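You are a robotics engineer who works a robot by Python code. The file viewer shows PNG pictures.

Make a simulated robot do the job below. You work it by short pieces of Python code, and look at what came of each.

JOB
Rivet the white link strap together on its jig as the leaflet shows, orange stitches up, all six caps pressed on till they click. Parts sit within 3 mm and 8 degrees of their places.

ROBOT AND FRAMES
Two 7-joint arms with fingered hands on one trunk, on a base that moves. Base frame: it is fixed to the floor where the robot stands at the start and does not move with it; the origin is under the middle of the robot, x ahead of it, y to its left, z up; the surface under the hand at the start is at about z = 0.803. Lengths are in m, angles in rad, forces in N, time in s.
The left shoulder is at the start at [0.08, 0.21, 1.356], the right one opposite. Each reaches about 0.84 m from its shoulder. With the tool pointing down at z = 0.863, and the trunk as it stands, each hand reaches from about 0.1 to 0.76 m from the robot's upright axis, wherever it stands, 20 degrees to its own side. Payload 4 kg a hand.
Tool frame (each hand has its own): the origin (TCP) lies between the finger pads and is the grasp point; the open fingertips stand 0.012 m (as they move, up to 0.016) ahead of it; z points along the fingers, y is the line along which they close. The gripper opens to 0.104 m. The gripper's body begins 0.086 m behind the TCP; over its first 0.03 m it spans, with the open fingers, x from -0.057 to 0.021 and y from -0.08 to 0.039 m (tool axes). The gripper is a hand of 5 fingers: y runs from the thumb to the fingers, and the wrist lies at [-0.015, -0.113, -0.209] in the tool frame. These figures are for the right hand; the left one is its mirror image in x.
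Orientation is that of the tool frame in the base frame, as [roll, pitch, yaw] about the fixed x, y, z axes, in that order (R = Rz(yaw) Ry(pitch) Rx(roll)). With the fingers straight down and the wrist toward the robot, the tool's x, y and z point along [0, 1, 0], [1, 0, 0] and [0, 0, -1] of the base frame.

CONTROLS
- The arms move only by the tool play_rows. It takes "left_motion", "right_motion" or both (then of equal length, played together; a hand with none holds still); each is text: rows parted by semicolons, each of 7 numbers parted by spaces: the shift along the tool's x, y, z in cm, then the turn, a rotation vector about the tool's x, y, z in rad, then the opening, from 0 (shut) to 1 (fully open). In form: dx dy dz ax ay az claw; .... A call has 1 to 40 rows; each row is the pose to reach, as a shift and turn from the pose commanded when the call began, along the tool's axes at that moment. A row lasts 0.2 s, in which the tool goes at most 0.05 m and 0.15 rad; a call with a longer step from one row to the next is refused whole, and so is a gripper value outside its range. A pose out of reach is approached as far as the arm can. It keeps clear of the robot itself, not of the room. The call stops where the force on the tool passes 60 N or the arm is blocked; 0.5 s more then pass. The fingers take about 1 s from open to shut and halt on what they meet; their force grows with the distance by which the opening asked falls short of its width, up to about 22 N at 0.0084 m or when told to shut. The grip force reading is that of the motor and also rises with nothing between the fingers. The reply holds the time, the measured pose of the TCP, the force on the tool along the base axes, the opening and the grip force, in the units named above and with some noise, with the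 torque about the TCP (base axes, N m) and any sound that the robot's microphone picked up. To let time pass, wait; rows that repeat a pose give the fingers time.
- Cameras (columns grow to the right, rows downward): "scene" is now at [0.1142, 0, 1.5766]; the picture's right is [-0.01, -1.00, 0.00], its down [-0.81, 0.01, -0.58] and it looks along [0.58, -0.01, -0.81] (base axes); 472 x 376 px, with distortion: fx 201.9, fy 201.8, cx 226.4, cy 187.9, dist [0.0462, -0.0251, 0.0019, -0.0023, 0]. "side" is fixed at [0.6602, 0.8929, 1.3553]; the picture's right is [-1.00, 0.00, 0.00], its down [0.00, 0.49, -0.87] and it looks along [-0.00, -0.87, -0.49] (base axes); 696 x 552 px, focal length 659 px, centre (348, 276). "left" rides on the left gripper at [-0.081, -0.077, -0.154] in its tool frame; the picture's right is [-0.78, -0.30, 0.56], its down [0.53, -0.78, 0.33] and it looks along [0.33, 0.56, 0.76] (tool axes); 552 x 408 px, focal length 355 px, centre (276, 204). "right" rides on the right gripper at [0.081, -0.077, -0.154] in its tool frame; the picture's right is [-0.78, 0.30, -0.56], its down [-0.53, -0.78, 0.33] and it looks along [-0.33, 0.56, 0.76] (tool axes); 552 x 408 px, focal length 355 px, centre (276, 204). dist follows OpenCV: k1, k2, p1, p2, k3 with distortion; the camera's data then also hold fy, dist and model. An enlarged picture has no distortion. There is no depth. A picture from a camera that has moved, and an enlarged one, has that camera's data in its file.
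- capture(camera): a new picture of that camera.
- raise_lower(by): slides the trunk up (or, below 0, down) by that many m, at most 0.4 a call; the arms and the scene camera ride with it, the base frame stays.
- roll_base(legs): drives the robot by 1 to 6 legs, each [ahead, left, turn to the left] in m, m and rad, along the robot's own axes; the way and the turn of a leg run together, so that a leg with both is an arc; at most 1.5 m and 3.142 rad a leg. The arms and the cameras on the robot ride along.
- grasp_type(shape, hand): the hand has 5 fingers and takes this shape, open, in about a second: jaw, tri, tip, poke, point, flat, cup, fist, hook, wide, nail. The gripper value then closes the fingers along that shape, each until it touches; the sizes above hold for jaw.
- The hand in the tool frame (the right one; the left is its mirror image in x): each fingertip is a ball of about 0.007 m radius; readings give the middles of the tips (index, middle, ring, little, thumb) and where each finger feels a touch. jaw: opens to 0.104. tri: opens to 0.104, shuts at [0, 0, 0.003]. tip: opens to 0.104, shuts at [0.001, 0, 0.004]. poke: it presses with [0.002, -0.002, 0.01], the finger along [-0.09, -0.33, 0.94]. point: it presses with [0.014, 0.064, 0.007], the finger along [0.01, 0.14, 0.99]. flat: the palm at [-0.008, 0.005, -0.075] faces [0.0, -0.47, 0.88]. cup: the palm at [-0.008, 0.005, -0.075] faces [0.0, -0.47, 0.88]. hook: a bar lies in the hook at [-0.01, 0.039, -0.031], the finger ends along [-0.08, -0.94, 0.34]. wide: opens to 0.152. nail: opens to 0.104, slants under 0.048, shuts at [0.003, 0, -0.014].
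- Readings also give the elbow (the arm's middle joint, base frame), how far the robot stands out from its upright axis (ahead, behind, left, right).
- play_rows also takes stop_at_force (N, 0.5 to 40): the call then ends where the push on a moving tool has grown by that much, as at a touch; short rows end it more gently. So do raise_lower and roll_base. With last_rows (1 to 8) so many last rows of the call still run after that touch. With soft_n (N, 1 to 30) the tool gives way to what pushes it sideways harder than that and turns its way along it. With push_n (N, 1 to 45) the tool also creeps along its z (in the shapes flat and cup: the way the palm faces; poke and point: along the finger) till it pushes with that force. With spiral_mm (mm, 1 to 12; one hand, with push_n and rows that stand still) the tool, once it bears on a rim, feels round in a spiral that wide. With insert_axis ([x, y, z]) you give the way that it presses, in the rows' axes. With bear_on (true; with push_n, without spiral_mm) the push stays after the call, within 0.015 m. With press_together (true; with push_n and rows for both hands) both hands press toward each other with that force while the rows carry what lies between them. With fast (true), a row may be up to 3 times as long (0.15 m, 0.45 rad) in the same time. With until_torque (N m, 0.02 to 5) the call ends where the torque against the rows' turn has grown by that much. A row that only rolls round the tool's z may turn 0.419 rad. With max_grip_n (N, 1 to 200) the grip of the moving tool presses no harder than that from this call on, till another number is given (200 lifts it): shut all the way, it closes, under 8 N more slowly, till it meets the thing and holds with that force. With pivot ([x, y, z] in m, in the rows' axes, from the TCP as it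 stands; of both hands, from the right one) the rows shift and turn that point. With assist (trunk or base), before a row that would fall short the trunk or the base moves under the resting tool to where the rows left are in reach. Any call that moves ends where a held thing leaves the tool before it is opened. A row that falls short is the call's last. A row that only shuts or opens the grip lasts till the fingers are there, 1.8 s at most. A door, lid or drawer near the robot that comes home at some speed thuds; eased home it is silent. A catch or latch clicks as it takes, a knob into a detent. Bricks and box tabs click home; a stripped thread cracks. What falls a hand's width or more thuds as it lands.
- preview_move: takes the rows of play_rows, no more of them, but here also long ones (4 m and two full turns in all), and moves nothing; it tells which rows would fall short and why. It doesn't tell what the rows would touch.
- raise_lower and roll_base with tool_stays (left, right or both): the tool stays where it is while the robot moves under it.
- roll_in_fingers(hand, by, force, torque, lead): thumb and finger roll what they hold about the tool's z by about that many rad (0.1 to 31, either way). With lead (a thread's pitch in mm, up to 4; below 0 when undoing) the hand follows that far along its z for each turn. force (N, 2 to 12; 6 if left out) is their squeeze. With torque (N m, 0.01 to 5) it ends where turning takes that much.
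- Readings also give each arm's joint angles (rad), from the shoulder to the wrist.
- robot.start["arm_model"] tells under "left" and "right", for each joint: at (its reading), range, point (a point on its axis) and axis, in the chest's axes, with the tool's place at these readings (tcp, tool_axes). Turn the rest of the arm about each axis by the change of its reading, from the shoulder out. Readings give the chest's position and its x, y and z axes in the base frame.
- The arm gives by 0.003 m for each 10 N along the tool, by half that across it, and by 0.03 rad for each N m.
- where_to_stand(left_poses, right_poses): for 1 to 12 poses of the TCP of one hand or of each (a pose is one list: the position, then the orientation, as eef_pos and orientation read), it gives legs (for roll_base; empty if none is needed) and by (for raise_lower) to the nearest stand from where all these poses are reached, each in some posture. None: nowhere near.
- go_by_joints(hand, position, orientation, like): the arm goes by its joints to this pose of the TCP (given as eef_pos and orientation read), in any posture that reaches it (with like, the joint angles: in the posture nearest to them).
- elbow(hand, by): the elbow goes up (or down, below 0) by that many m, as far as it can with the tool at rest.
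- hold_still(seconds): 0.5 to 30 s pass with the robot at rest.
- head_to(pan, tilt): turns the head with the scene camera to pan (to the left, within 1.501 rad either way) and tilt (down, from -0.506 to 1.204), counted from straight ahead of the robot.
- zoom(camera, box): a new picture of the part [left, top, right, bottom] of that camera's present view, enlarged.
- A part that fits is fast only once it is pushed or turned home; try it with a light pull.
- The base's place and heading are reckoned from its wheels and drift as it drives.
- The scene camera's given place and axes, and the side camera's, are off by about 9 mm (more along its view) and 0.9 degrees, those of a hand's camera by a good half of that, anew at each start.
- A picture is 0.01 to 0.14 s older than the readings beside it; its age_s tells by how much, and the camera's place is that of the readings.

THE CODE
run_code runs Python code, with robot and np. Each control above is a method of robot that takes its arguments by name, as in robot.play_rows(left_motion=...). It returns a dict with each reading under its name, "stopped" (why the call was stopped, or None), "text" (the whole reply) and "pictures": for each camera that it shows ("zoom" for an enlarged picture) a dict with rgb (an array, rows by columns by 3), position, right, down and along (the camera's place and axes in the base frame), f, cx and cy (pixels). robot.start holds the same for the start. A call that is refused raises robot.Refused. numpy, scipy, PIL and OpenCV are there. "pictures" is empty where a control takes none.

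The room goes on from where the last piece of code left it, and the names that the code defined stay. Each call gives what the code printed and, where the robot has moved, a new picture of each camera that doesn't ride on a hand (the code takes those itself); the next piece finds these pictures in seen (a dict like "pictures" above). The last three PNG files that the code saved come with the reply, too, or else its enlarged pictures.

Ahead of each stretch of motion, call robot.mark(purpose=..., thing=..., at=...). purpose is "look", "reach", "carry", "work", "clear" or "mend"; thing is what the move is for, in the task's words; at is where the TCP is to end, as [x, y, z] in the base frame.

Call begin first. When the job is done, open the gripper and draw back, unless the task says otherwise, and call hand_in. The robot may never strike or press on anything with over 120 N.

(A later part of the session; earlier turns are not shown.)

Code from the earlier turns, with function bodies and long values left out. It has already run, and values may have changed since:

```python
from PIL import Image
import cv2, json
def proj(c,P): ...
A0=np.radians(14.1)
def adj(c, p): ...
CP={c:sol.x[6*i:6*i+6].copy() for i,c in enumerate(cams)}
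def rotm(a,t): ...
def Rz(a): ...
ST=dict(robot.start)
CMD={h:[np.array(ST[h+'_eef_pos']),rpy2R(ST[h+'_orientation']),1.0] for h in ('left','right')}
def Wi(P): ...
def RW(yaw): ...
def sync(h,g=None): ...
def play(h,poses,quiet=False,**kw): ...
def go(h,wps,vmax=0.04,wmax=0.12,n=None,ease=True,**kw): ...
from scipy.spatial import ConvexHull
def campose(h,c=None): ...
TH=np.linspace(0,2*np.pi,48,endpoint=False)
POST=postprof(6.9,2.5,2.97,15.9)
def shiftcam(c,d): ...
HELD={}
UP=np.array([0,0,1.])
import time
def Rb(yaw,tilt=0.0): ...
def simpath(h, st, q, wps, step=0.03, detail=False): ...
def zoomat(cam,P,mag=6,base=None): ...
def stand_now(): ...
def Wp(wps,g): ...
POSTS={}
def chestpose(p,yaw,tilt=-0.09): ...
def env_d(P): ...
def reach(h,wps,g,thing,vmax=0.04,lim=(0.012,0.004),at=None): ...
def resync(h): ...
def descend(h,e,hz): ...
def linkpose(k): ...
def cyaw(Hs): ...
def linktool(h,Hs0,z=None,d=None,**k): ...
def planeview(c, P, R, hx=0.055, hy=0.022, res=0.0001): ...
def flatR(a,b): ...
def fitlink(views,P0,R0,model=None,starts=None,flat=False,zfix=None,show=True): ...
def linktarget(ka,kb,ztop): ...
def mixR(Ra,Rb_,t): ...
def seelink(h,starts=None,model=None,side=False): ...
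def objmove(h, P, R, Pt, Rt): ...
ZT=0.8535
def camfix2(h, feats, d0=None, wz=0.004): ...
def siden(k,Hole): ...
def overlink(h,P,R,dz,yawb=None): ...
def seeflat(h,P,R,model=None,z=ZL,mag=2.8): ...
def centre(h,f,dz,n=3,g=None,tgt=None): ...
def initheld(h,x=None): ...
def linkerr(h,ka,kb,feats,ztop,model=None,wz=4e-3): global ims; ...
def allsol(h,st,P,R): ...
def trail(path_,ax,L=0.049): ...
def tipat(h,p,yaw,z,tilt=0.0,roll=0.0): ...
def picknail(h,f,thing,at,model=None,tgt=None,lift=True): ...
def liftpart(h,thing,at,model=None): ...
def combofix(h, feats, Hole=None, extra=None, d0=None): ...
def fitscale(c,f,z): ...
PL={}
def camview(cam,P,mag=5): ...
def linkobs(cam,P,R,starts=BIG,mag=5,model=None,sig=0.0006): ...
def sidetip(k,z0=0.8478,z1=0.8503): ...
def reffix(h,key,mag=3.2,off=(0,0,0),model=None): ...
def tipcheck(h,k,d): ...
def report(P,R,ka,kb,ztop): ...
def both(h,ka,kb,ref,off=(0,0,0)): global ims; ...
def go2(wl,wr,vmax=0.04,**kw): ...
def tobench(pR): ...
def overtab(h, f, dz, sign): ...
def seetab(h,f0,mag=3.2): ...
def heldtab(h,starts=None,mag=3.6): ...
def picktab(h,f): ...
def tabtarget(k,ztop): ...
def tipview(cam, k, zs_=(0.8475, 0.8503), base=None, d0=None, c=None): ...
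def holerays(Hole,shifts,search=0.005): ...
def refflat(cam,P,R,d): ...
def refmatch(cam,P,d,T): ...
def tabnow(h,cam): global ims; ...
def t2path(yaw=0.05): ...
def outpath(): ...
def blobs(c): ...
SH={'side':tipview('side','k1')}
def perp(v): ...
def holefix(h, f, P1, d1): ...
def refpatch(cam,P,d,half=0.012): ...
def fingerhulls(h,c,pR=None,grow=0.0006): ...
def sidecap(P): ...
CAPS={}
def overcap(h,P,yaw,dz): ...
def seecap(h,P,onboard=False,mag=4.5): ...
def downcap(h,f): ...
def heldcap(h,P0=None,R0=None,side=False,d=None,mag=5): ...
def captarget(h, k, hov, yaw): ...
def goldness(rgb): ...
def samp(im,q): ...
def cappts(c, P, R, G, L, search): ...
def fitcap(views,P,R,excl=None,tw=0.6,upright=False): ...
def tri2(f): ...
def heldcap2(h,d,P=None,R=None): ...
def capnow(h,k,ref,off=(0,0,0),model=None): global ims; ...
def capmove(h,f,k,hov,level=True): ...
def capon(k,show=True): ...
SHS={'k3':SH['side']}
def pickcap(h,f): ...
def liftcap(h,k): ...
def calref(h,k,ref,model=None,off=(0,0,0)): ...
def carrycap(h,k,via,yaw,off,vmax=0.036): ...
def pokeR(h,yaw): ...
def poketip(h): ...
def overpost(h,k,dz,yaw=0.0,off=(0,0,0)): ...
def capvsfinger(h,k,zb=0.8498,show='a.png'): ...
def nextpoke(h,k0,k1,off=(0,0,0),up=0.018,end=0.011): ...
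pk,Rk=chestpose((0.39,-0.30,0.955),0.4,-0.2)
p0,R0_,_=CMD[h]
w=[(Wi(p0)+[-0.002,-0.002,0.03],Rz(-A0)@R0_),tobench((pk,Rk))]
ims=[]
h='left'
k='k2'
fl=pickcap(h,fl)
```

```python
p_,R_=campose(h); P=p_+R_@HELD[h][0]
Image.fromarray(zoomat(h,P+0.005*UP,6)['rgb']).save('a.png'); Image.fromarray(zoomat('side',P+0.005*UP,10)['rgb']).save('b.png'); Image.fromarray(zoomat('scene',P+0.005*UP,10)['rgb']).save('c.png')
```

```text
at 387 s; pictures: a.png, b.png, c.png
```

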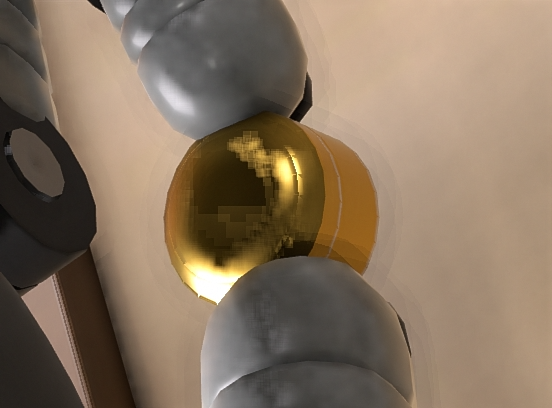

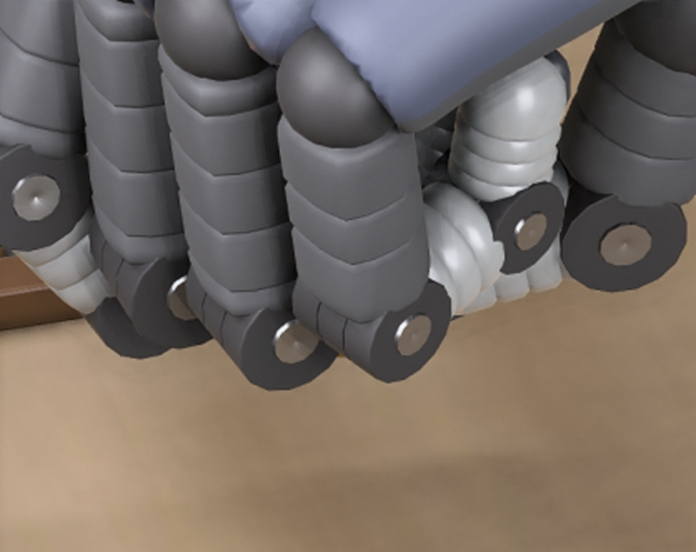

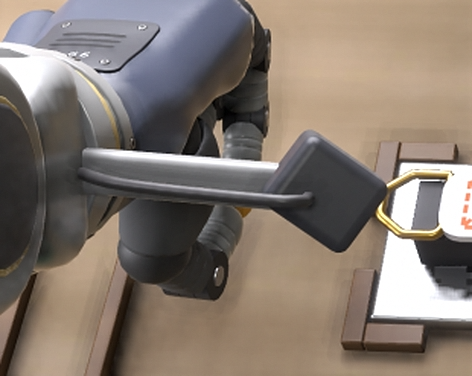

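```python
gold0=goldness
def goldB(rgb):
    G,L=gold0(rgb); f=cv2.GaussianBlur(rgb.astype(np.float32),(0,0),0.7); return G,np.log(f[...,2]+0.3*f[...,1]+20)
def heldcap1(h,d=np.zeros(3),zt=None,show='a.png',n=2):
    global goldness
    p_,R_=campose(h); p_=p_+d; P=p_+R_@HELD[h][0]; R=R_@HELD[h][1]; zt=HELD[h][0][2] if zt is None else zt
    a=shiftcam(adj(zoomat(h,P-d+0.005*UP,6),CP[h]),d); goldness=goldB
    try:
        for i in range(n):
            f=fitcap([a],P,R,excl=[fingerhulls(h,a,(p_,R_),grow=0.0003)],tw=1.0); R=f['R']; v=f['Ps'][0]-a['position']
            P=a['position']+v*(zt-(a['position']-p_)@R_[:,2])/(v@R_[:,2])
    finally: goldness=gold0
    f['P']=P; HELD[h]=(R_.T@(P-p_),R_.T@R); print('   cap in tool',np.round(HELD[h][0]*1000,2),'tilt',np.round(f['tilt'][:2],3),'med %.3f'%f['med'],f['n']); Image.fromarray(f['im']).save(show); return f
f=heldcap1(h,zt=-0.0070); f=heldcap1(h,show='b.png')
```

```text
cap in tool [-2.05 -1.19 -7.  ] tilt [-0.005 -0.004] med 0.092 [92]
   cap in tool [-2.03 -1.19 -7.  ] tilt [-0.007 -0.006] med 0.093 [94]
at 387 s; pictures: a.png, b.png
```

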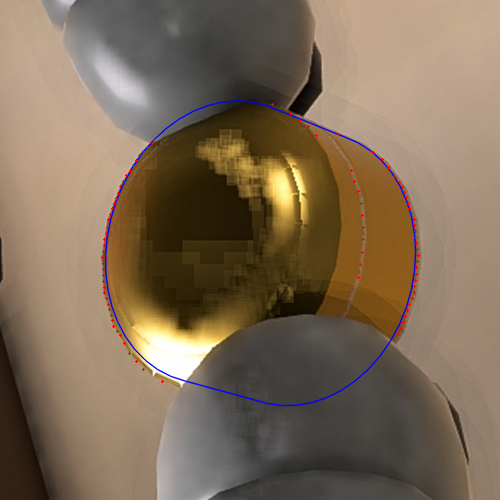

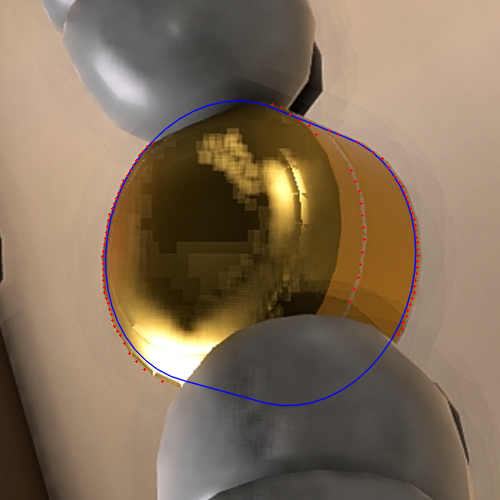

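```python
HELD[h]=(np.array([-0.0022,-0.0012,-0.0070]),rotm([1,0,0],0.025)@np.diag([1,-1,-1.]))
print(Rz(-A0)@RW(0)@HELD[h][1][:,2])
carrycap(h,k,[(np.array([0.611,0.035,0.862]),None),(np.array([0.61,-0.03,0.873]),None)],0.0,np.array([0,0,0.0]))
ims=[]; d,e=calref(h,k,'k2'); Image.fromarray(ims[-1]).save('b.png'); Image.fromarray(ims[0]).save('c.png')
f=heldcap1(h,d); print('cap - tip',np.round(Rz(-A0)@(f['P']-np.r_[POSTS[k][:2],ZT])*1000,2))
```

```text
[ 2.49973959e-02 -2.60987080e-19  9.99687516e-01]
{'leaf': 0.153, 'sill': 0.384, 'wall': 0.424, 'guss': 0.096, 'jm': 0.623, 'err': 0.0, 'table': 0.133}
left t 389.4 bench [ 0.6093 -0.1205  0.8555] rot [ 0.009 -0.025  0.006] err [ 1.1 -1.1 -1. ] gap 0.0111 gf 2.8 F [-0.7, -0.4, 0.3] stop None
   q [-0.147, 0.175, -0.476, 1.784, -0.278, -1.37, 0.553] tips [-0.0039, 0.0116, -0.0141] [-0.0028, -0.0158, -0.0152] chest z 1.2345
    ['left_touch: [[-0.0023, 0.0076, -0.0138], -, -, -, [-0.0018, -0.009, -0.0157]]', "left joints allow a turn about the tool's z of: [3.84, -2.967]"]
   link [ 0.6071 -0.1529  0.8472] yaw 0.009 x up -0.2 y up -0.1 deg n 21 e 0.058
   ref shift [-0.81  2.2   1.26] turn [-0.21  0.04  0.78]
   tip k2 [-1.98  0.74] score 0.09
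   cap in tool [-1.7  -1.09 -7.  ] tilt [-0.02  -0.022] med 0.048 [79]
cap - tip [-1.46  1.4   8.21]
at 389 s; pictures: scene, side, b.png, c.png, a.png
```

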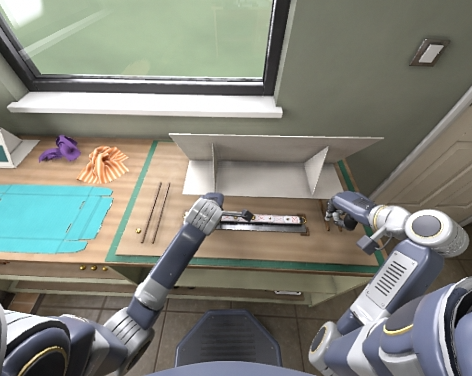

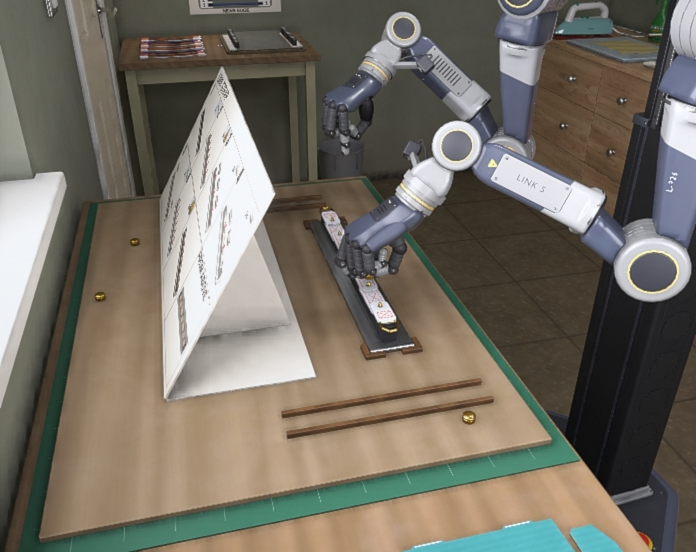

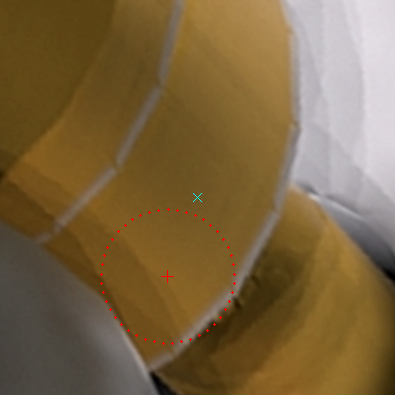

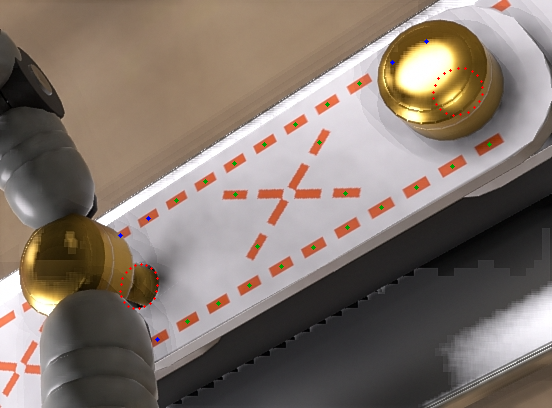

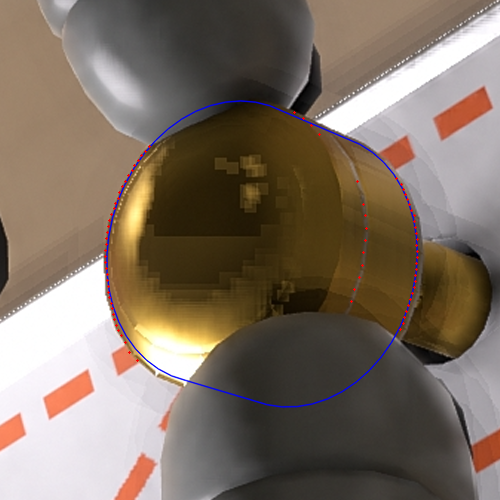

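```python
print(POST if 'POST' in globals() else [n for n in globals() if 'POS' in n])
P=np.r_[POSTS[k][:2],ZT]
c=shiftcam(adj(zoomat(h,P-d-0.003*UP,6),CP[h]),d); im=c['rgb'].copy()
im=cv2.resize(im,None,fx=2,fy=2,interpolation=cv2.INTER_CUBIC)
for z,r_ in ((ZT,0.00155),(ZT-0.0015,0.003),(0.8485,0.003),(0.8443,0.003)):
    q=proj(c,np.r_[P[:2],z]+r_*np.c_[np.cos(TH),np.sin(TH),0*TH])*2
    cv2.polylines(im,[np.round(q*16).astype(np.int32)],True,(0,0,255),1,cv2.LINE_AA,4)
Image.fromarray(im).save('a.png')
b=shiftcam(adj(zoomat('side',P+0.005*UP,12),CP['side']),SH['side']); im=b['rgb'].copy()
for X,r_ in ((P,0.00155),(np.r_[P[:2],0.8485],0.003),(f['P'],0.0077)):
    q=proj(b,X+r_*np.c_[np.cos(TH),np.sin(TH),0*TH]); cv2.polylines(im,[np.round(q*16).astype(np.int32)],True,(0,0,255),1,cv2.LINE_AA,4)
Image.fromarray(im).save('b.png')
P3=np.r_[POSTS['k3'][:2],0.8483]; a=shiftcam(adj(zoomat(h,P3+0.005*UP,6),CP[h]),d); g=fitcap([a],P3,np.eye(3),upright=True); v=g['Ps'][0]-a['position']; X=a['position']+v*(P3[2]-a['position'][2])/v[2]
print('cap3 - POST',np.round(Rz(-A0)@(X-P3)*1000,2),g['med']); Image.fromarray(g['im']).save('c.png')
```

```text
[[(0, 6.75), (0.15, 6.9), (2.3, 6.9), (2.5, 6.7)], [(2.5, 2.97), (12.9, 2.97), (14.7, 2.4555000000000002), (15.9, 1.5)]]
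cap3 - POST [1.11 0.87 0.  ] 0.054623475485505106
at 389 s; pictures: a.png, b.png, c.png
```

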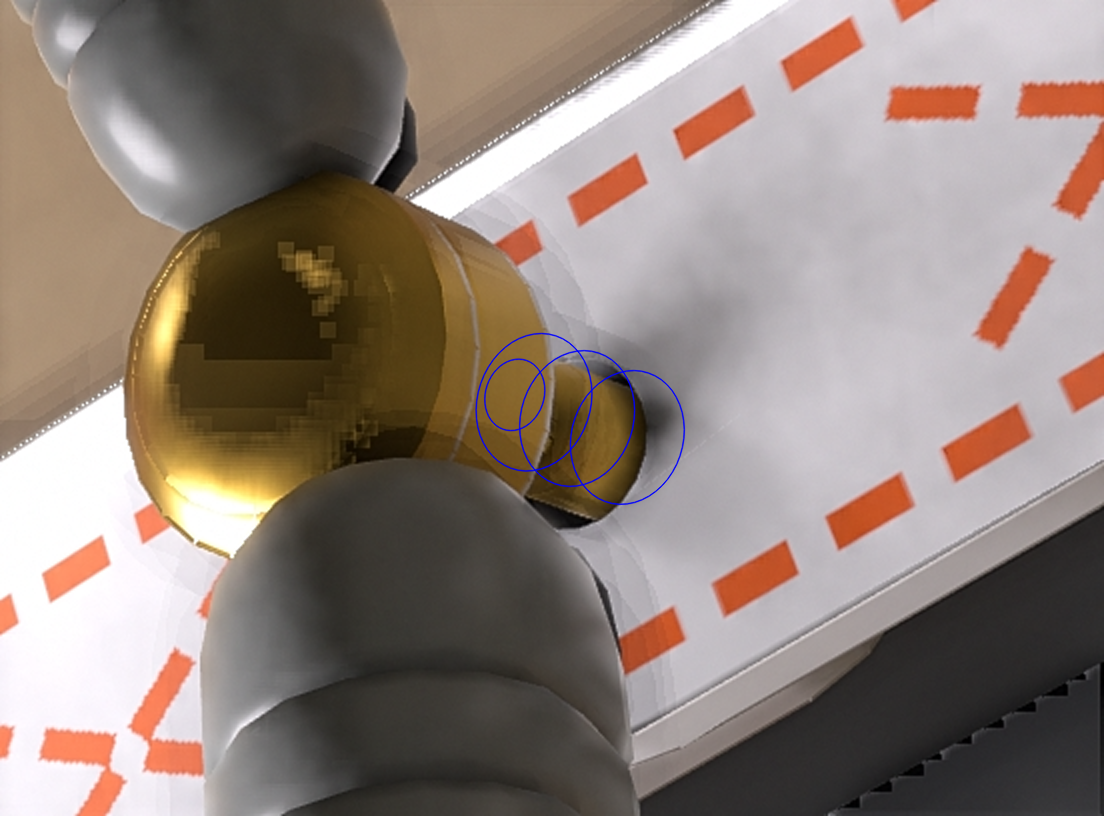

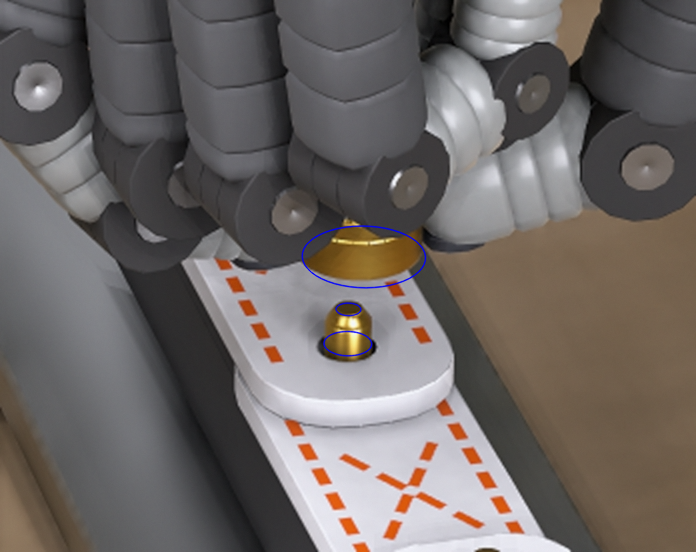

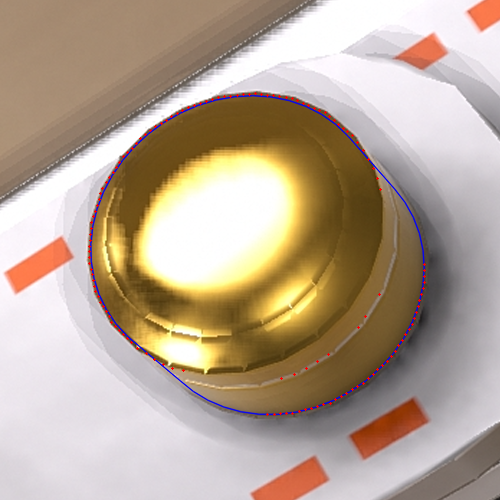

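```python
PL['k2']=(PL['k2'][0]+Rz(A0)@np.array([0.0,-0.0015,0]),PL['k2'][1])
def polyh(q): q=np.array(q,float); return (ConvexHull(q),q)
def postoverlay(h,k,d,name):
    P=np.r_[POSTS[k][:2],ZT]; c=shiftcam(adj(zoomat(h,P-d-0.001*UP,6),CP[h]),d); im=cv2.resize(c['rgb'],None,fx=1.5,fy=1.5,interpolation=cv2.INTER_CUBIC)
    for z,r_ in ((ZT,0.00155),(ZT-0.003,0.00297),(0.8485,0.00297)):
        q=proj(c,np.r_[P[:2],z]+r_*np.c_[np.cos(TH),np.sin(TH),0*TH])*1.5; cv2.polylines(im,[np.round(q*16).astype(np.int32)],True,(0,0,255),1,cv2.LINE_AA,4)
    Image.fromarray(im).save(name)
def capnowL(k,ref,off=(0,0,0),model=None,h='left'):
    global ims,goldness
    ims=[]; d=reffix(h,ref,off=off,model=model)
    p_,R_=campose(h); p_=p_+d; P=p_+R_@HELD[h][0]; R=R_@HELD[h][1]
    a=shiftcam(adj(zoomat(h,P-d+0.005*UP,6),CP[h]),d); b=shiftcam(adj(zoomat('side',P+0.002*UP,12),CP['side']),SH['side']); y=proj(b,P)[1]-3
    goldness=goldB
    try: f=fitcap([a,b],P,R,excl=[fingerhulls(h,a,(p_,R_),grow=0.0003),[polyh([[0,0],[700,0],[700,y],[0,y]])]],tw=1.5)
    finally: goldness=gold0
    f['P'],res=tri2(f); HELD[h]=(R_.T@(f['P']-p_),R_.T@f['R']); f['e']=f['P']-np.r_[POSTS[k][:2],ZT]
    print('   cap in tool',np.round(HELD[h][0]*1000,2),'tilt',np.round(f['tilt'][:2],3),'med %.3f'%f['med'],f['n'],'rays',res,'\n   cap - tip',np.round(Rz(-A0)@f['e']*1000,2))
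    Image.fromarray(f['im']).save('a.png'); postoverlay(h,k,d,'b.png'); return f
f=capnowL(k,'k2')
```

```text
link [ 0.6071 -0.1529  0.8473] yaw 0.009 x up -0.2 y up -0.1 deg n 21 e 0.056
   ref shift [-0.78  0.72  1.18] turn [-0.29  0.07  0.74]
   cap in tool [-1.66 -1.08 -6.97] tilt [-0.002 -0.032] med 0.030 [81, 44] rays [0.07, 0.07] 
   cap - tip [-1.41 -0.04  8.12]
at 389 s; pictures: a.png, b.png
```

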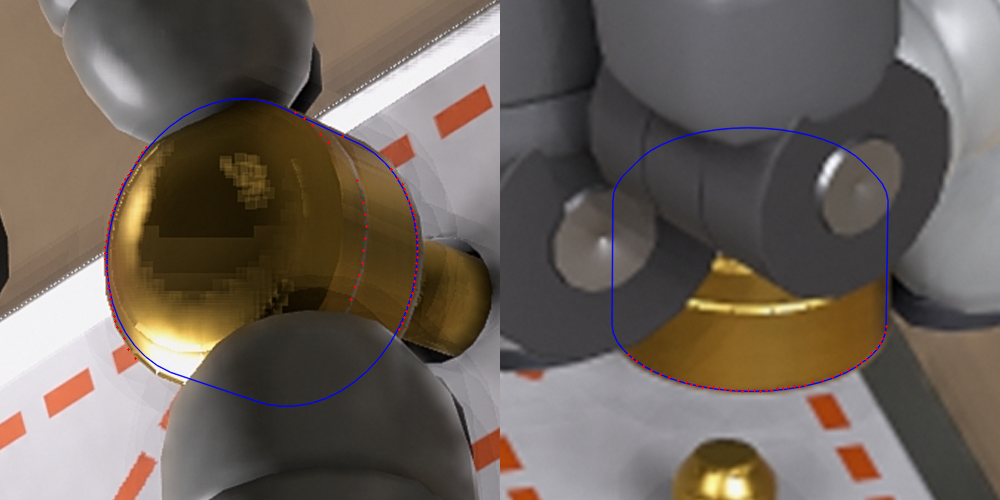

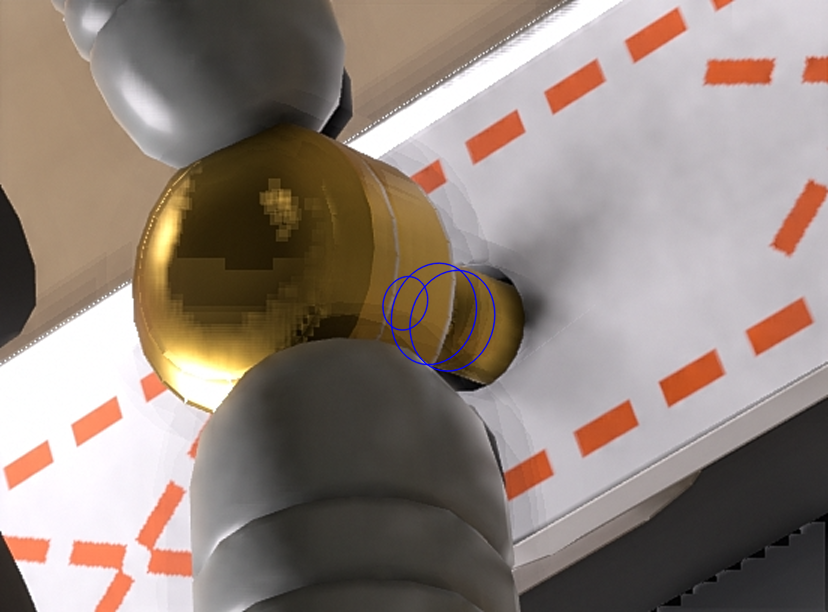

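```python
def hoverto(h,f,k,hov=0.002,level=False):
    p1,R1=capmove(h,f,k,hov,level=level); robot.mark(purpose='carry',thing='cap',at=list(p1-0.006*UP)); p0,R0_,_=CMD[h]
    play(h,[(p0+(p1-p0)*np.array([t1,t1,t2]),mixR(R0_,R1,t1),0) for t1,t2 in ((0.6,0.35),(1,0.75),(1,1))]); time.sleep(0.35)
hoverto(h,f,k); f=capnowL(k,'k2')
```

```text
left t 390.3 bench [ 0.6119 -0.1185  0.8478] rot [ 0.005 -0.022  0.006] err [ 1.8  1.1 -2.6] gap 0.0111 gf 2.9 F [-0.2, -0.7, -0.9] stop None
   q [-0.143, 0.171, -0.473, 1.763, -0.276, -1.344, 0.553] tips [-0.0039, 0.0116, -0.0141] [-0.0028, -0.0158, -0.0152] chest z 1.2345
    ['left_touch: [[-0.0022, 0.0076, -0.0145], -, -, -, [-0.0025, -0.0091, -0.0153]]', "left joints allow a turn about the tool's z of: [3.84, -1.222]"]
   link [ 0.6067 -0.1522  0.8468] yaw 0.010 x up -0.2 y up -0.2 deg n 21 e 0.056
   ref shift [-0.38  0.05  1.73] turn [-0.28 -0.09  0.8 ]
   cap in tool [-1.56 -0.9  -6.68] tilt [-0.004 -0.024] med 0.042 [80, 32] rays [0.11, 0.11] 
   cap - tip [ 0.89 -0.05  1.36]
at 390 s; pictures: scene, side, a.png, b.png
```

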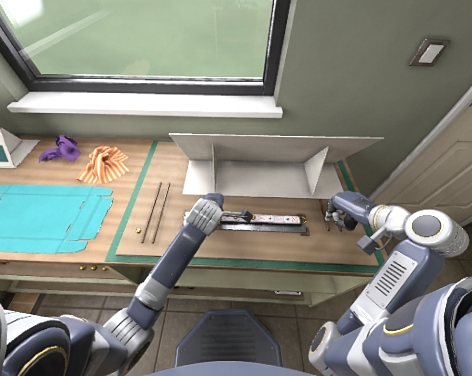

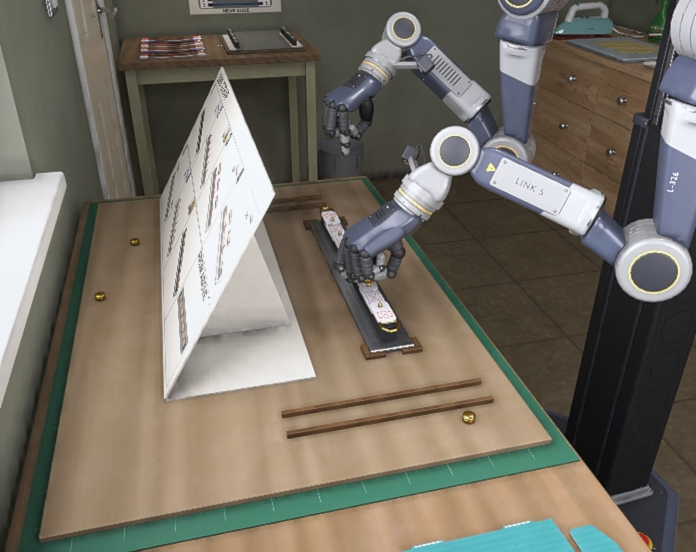

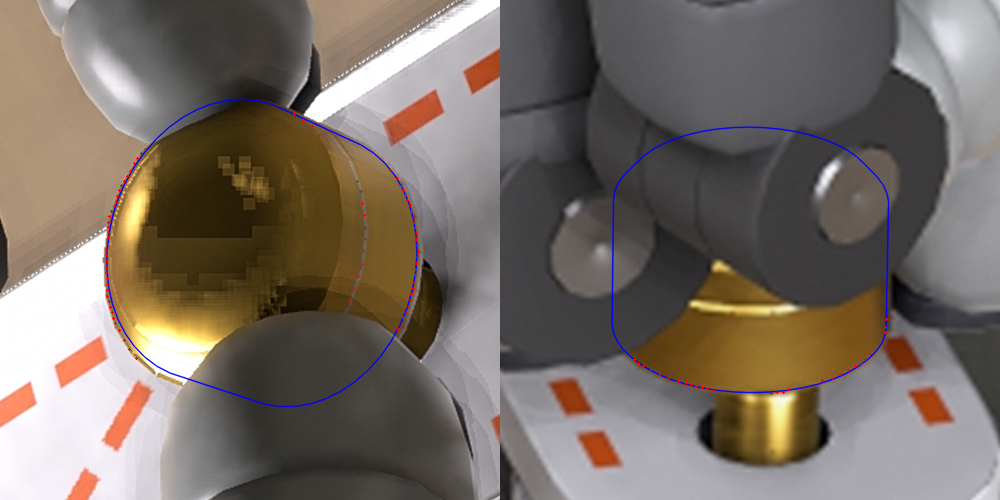

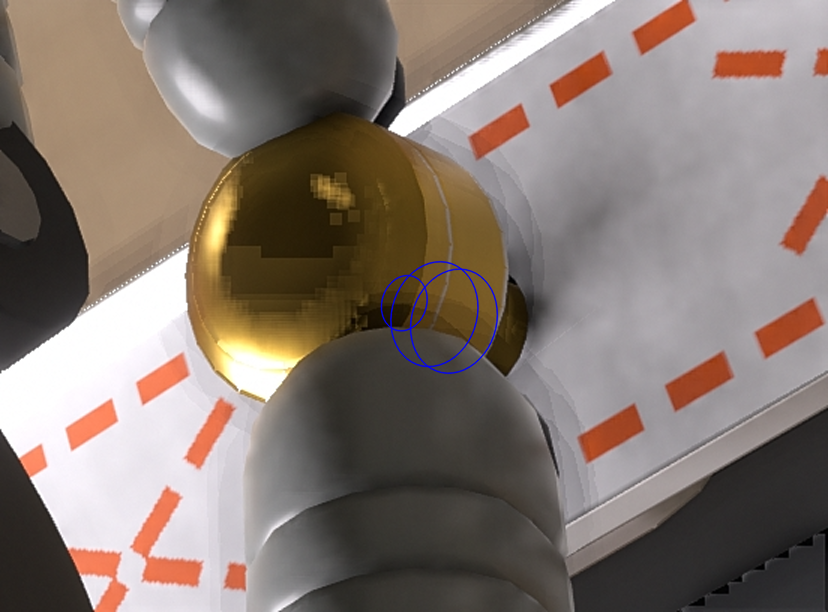

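```python
def lowercap(h,f,extra=0.0008):
    p0,R0_,_=CMD[h]; e=f['e']*[1,1,0]*0.6; D=f['e'][2]+0.0033+extra; n=int(np.ceil(D/0.0017))
    r=play(h,[(p0-e*min(1,z/0.003)-z*UP,R0_,0) for z in D*np.arange(1,n+1)/n],stop_at_force=4); time.sleep(0.3); return r
lowercap(h,f); f=capnowL(k,'k2')
```

```text
left t 391.4 bench [ 0.6115 -0.1193  0.8415] rot [ 0.005 -0.022  0.006] err [ 2.1  0.3 -3.5] gap 0.0111 gf 2.6 F [0.5, 0.8, 0.7] stop None
   q [-0.141, 0.161, -0.473, 1.751, -0.281, -1.323, 0.555] tips [-0.0039, 0.0116, -0.0141] [-0.0028, -0.0158, -0.0152] chest z 1.2345
    ['left_touch: [[-0.0024, 0.0075, -0.0138], -, -, -, [-0.002, -0.0089, -0.0154]]', "left joints allow a turn about the tool's z of: [3.84, -2.967]"]
   link [ 0.6086 -0.1517  0.8485] yaw 0.008 x up -0.1 y up -0.1 deg n 20 e 0.055
   ref shift [-2.3  -0.47  0.  ] turn [-0.19  0.02  0.72]
   cap in tool [-1.79 -0.92 -6.92] tilt [-0.003 -0.004] med 0.035 [83, 40] rays [0.17, 0.17] 
   cap - tip [ 0.92  0.27 -4.65]
at 392 s; pictures: scene, side, a.png, b.png
```

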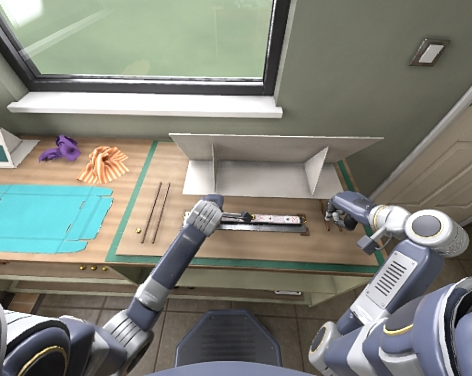

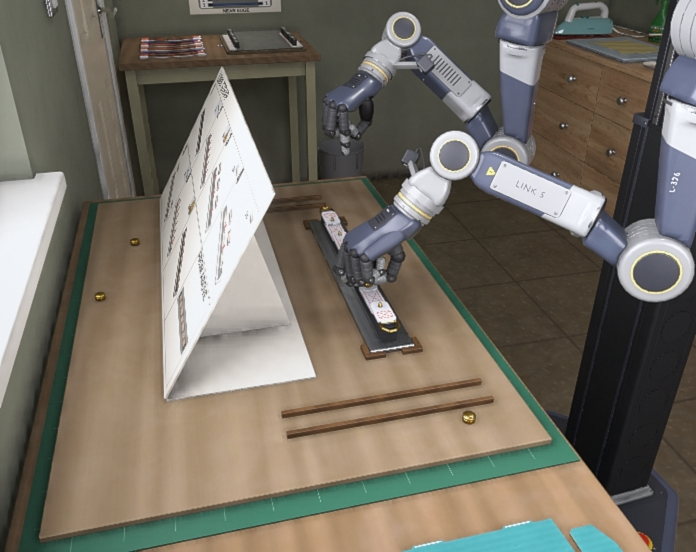

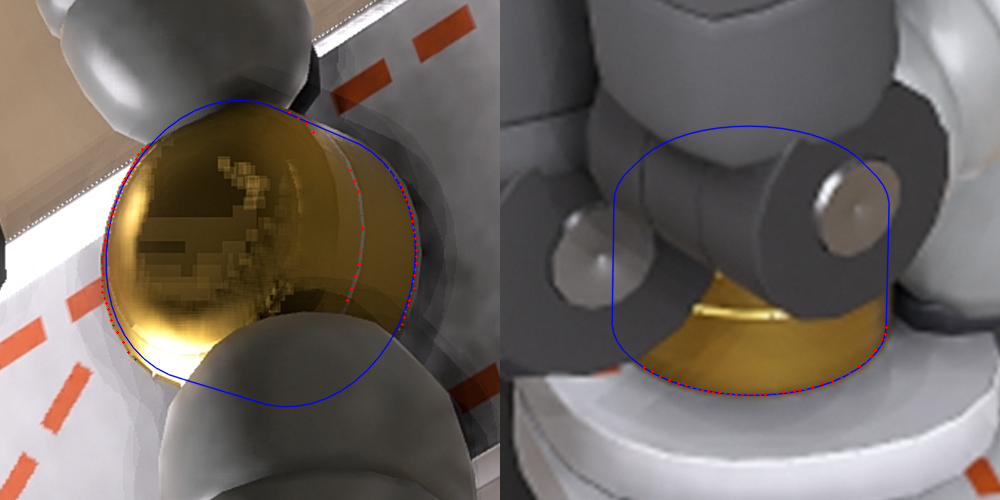

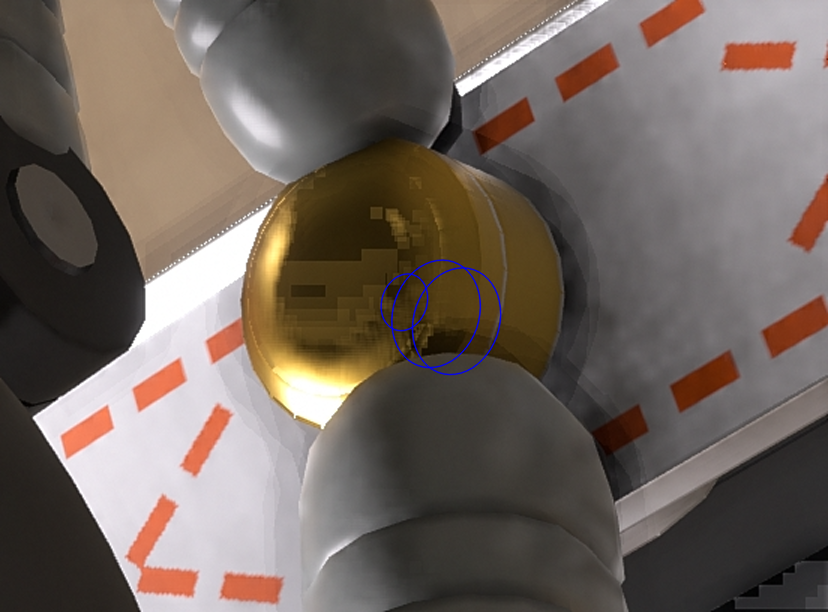

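```python
print({k_:np.round(Wi(np.array(v)),4) if len(v)==3 else v for k_,v in CAPS.items()})
PC1=CAPS['C1']
ph,Rh=overcap(h,PC1,0.0,0.018); print(ph)
resync(h)
p0,R0_,_=CMD[h]
w=[(Wi(p0)+[0,0,0.020],Rb(0)),(Wi(p0)+[-0.004,0.04,0.034],Rb(0)),(np.array([0.58,0.06,0.866]),Rb(0)),(ph+[0,-0.006,0.018],Rh),(ph,Rh)]
print(simpath(h,stand_now(),np.array(ST[h+'_joint angles']),w))
```

```text
{'C1': array([0.5603, 0.1548, 0.8116]), 'C2': array([0.6103, 0.0548, 0.8116]), 'C3': array([ 0.6785, -0.0605,  0.8116]), 'C4': array([ 1.0066, -0.2442,  0.8116]), 'C5': array([ 0.9583, -0.4258,  0.8116]), 'C6': array([ 0.664 , -0.566 ,  0.8116])}
[0.56109965 0.15772471 0.8229025 ]
({'leaf': 0.152, 'sill': 0.383, 'wall': 0.423, 'guss': 0.093, 'jm': 0.572, 'err': 0.0, 'table': 0.132}, array([ 0.4489315 , -0.01360319,  0.03572738,  1.84377338,  0.33438129,
       -1.27760667, -0.55513608]))
at 392 s; pictures: none, as the robot has not moved
```

```python
robot.mark(purpose='clear',thing='cap',at=list(p0+0.02*UP))
play(h,[(p0,R0_,0.26)],quiet=True)
reach(h,w,0.26,'cap'); resync(h)
ims=[]; capon('k2'); Image.fromarray(ims[0]).save('b.png')
fl=seecap(h,PC1); Image.fromarray(fl['im']).save('a.png')
```

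```text
{'leaf': 0.152, 'sill': 0.383, 'wall': 0.423, 'guss': 0.093, 'jm': 0.572, 'err': 0.0, 'table': 0.132}
left t 395.7 bench [0.5582 0.1585 0.8248] rot [0.002 0.001 0.006] err [-3.   0.   1.9] gap 0.0265 gf 0.1 F [-0.3, 0.2, -0.4] stop None
   q [0.421, -0.031, 0.066, 1.871, 0.333, -1.281, -0.552] tips [-0.0024, 0.0208, -0.0128] [-0.0033, -0.0226, -0.0137] chest z 1.2345
    ["left joints allow a turn about the tool's z of: [3.491, -1.92]"]
   k2 cap n 0.94, bottom over the link 0.16 mm tilt [-0.007 -0.012] med 0.06
   cap [0.5589 0.1555 0.8116] dz 0.2 in tool [-3.71  1.53 13.01] med 0.13
at 396 s; pictures: scene, side, b.png, a.png
```

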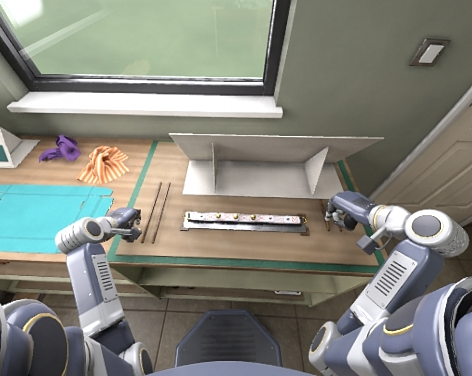

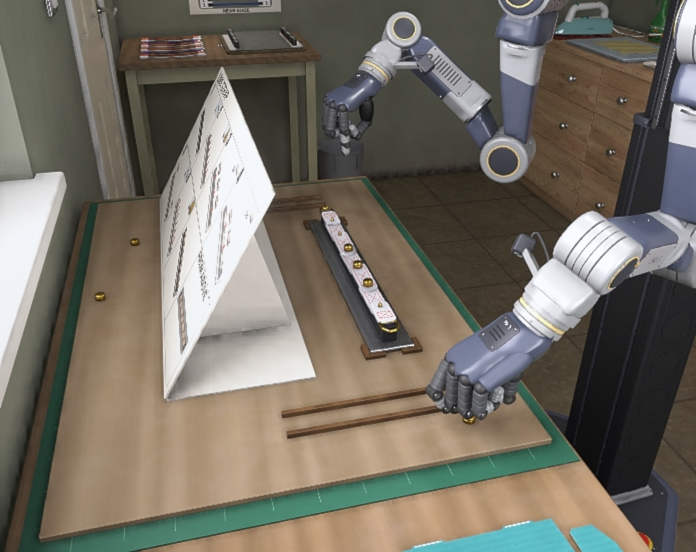

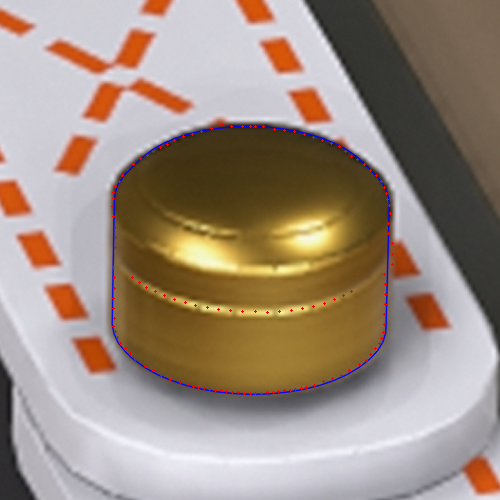

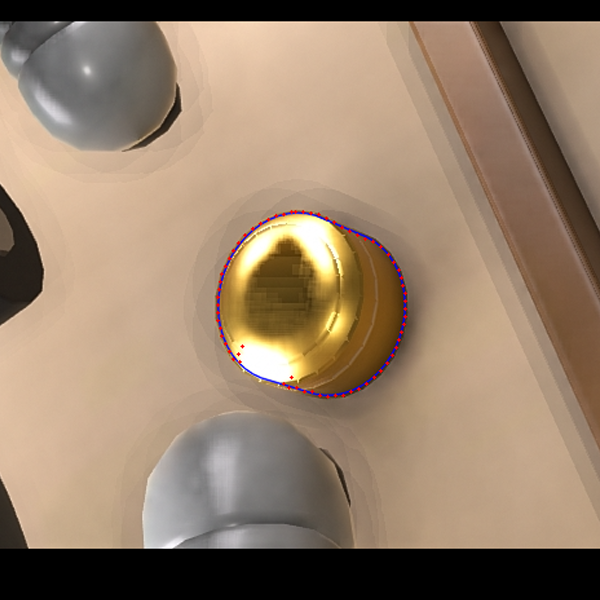

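```python
k='k1'; SH['side']=SHS[k]
robot.mark(purpose='reach',thing='cap',at=list(fl['P']+[0,0,-0.007]))
fl=pickcap(h,fl)
f=liftcap(h,k); f=heldcap1(h,zt=-0.0070)
```

```text
left t 396.8 bench [0.5604 0.1549 0.808 ] rot [0.004 0.001 0.006] err [ 1.1 -2.9  0.1] gap 0.0265 gf 0.1 F [-0.4, 0.7, 0.3] stop None
   q [0.412, -0.045, 0.056, 1.824, 0.33, -1.216, -0.555] tips [-0.0024, 0.0208, -0.0128] [-0.0033, -0.0226, -0.0137] chest z 1.2345
    ["left joints allow a turn about the tool's z of: [3.316, -2.094]"]
   cap [0.5597 0.1545 0.8116] dz 0.3 in tool [-0.2  -1.5  -3.97] med 0.13
left t 398.0 bench [0.5611 0.1581 0.8052] rot [ 0.002 -0.005  0.007] err [0. 0. 0.] gap 0.0275 gf 0.0 F [1.1, 0.6, 3.3] stop None
   q [0.415, -0.045, 0.061, 1.812, 0.337, -1.208, -0.567] tips [-0.0012, 0.021, -0.0147] [-0.0015, -0.0211, -0.0153] chest z 1.2345
    ['left_touch: [[-0.0059, 0.0156, -0.0074], -, -, -, -]', "left joints allow a turn about the tool's z of: [3.316, -2.094]"]
   cap [0.5592 0.1556 0.8116] dz 0.6 in tool [-2.9  -1.81 -6.74] med 0.12
left t 399.9 bench [0.561  0.1587 0.8049] rot [ 0.002 -0.005  0.007] err [0. 0. 0.] gap 0.0117 gf 5.2 F [0.1, 0.4, 4.0] stop None
   q [0.415, -0.047, 0.063, 1.813, 0.339, -1.206, -0.569] tips [-0.0038, 0.0123, -0.0145] [-0.0025, -0.0158, -0.0146] chest z 1.2345
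    ['left_touch: [[-0.0039, 0.0096, -0.0096], -, -, -, [-0.0029, -0.0091, -0.0142]]', "left joints allow a turn about the tool's z of: [3.316, -2.094]"]
left t 401.0 bench [0.5605 0.1572 0.8303] rot [ 0.004 -0.003  0.007] err [-0.1 -1.6 -2.6] gap 0.0105 gf 5.2 F [0.1, -1.2, 0.5] stop None
   q [0.415, -0.019, 0.066, 1.878, 0.326, -1.295, -0.541] tips [-0.0038, 0.0123, -0.0145] [-0.0025, -0.0143, -0.0149] chest z 1.2345
    ['left_touch: [[-0.0027, 0.0079, -0.0128], -, -, -, [-0.0029, -0.0088, -0.0129]]', "left joints allow a turn about the tool's z of: [3.316, -1.92]"]
   in tool [-3.73 -1.59 -6.96] tilt [0.034 0.013] [100] 0.07
   cap in tool [-3.76 -1.63 -7.  ] tilt [0.037 0.017] med 0.070 [92]
at 401 s; pictures: scene, side, a.png
```

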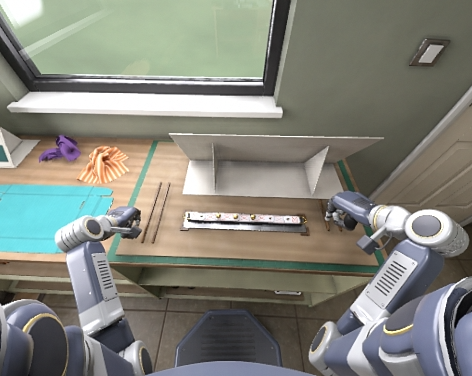

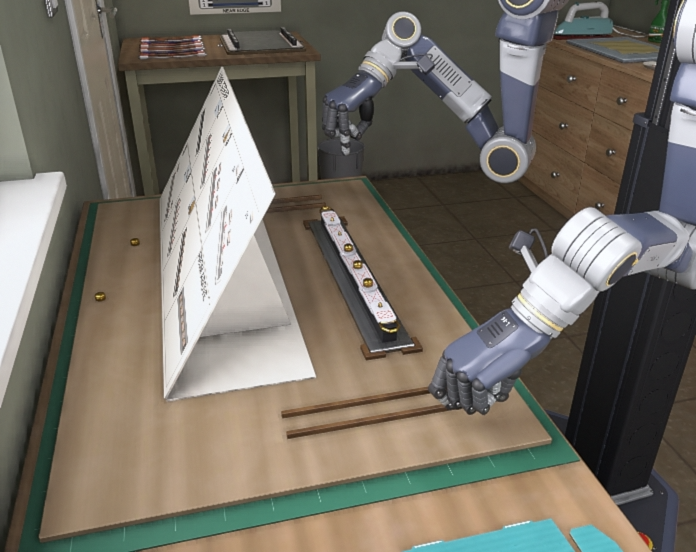

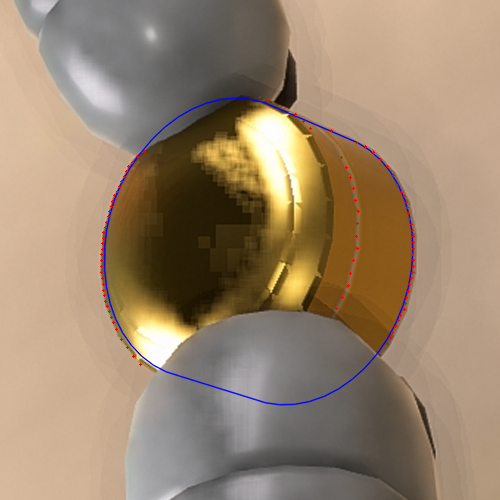

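```python
HELD[h]=(np.array([-0.0036,-0.0015,-0.0070]),rotm([1,0,0],0.025)@np.diag([1,-1,-1.]))
carrycap(h,k,[(np.array([0.572,0.12,0.858]),None),(np.array([0.60,0.03,0.877]),None)],0.0,np.array([0,0,0.006]))
ims=[]; d,e=calref(h,k,'k1'); Image.fromarray(ims[-1]).save('b.png'); Image.fromarray(ims[0]).save('c.png'); postoverlay(h,k,d,'a.png')
```

```text
{'leaf': 0.153, 'sill': 0.386, 'wall': 0.426, 'guss': 0.099, 'jm': 0.585, 'err': 0.0, 'table': 0.144}
left t 403.4 bench [ 0.6071 -0.0586  0.8644] rot [-0.    -0.022 -0.001] err [-1.1 -1.5  1.9] gap 0.0103 gf 5.2 F [0.6, -0.6, 0.3] stop None
   q [-0.047, 0.094, -0.34, 1.888, -0.175, -1.34, 0.312] tips [-0.0033, 0.0118, -0.0141] [-0.0025, -0.0143, -0.0149] chest z 1.2345
    ['left_touch: [[-0.0032, 0.0077, -0.0114], -, -, -, [-0.0033, -0.01, -0.0127]]', "left joints allow a turn about the tool's z of: [3.84, -1.222]"]
   link [ 0.6075 -0.0928  0.8441] yaw 0.017 x up -0.3 y up -0.6 deg n 16 e 0.092
   ref shift [-0.83  0.99  0.23] turn [-0.26 -0.58  0.61]
   tip k1 [-0.63 -0.66] score 0.20
at 403 s; pictures: scene, side, b.png, c.png, a.png
```

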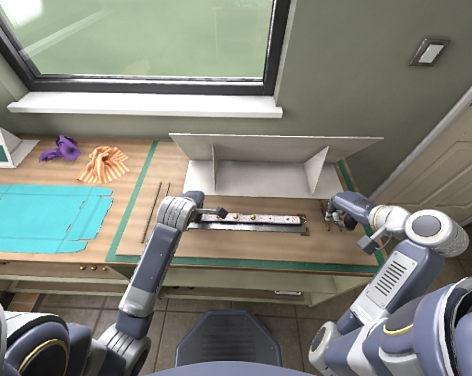

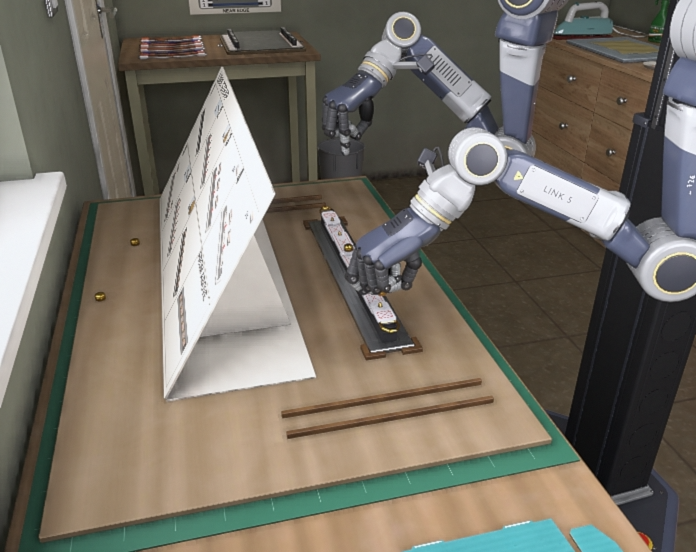

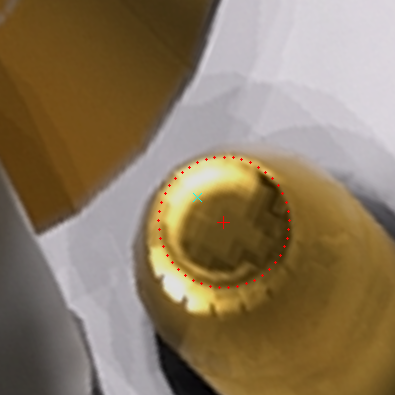

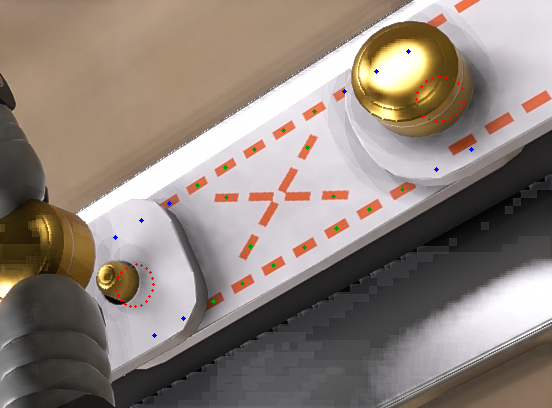

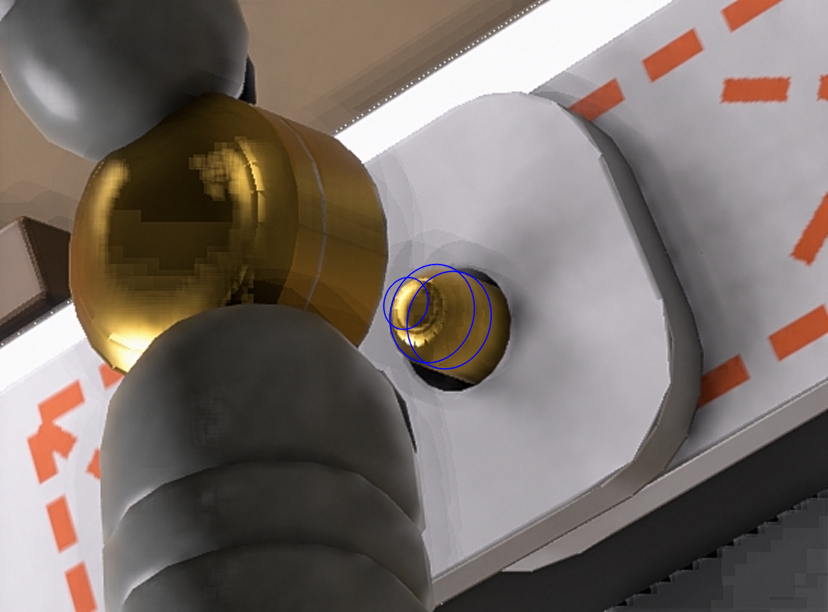

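```python
PL['k1']=(PL['k1'][0]+Rz(A0)@np.array([0.00075,0.0006,0]),PL['k1'][1])
f=capnowL(k,'k1')
```

```text
link [ 0.6075 -0.0928  0.8441] yaw 0.017 x up -0.3 y up -0.5 deg n 16 e 0.090
   ref shift [-0.06  1.6   0.18] turn [-0.25 -0.55  0.62]
   cap in tool [-4.   -1.67 -6.59] tilt [0.022 0.067] med 0.030 [70, 44] rays [0.06, 0.06] 
   cap - tip [-1.22 -0.18 16.36]
at 403 s; pictures: a.png, b.png
```

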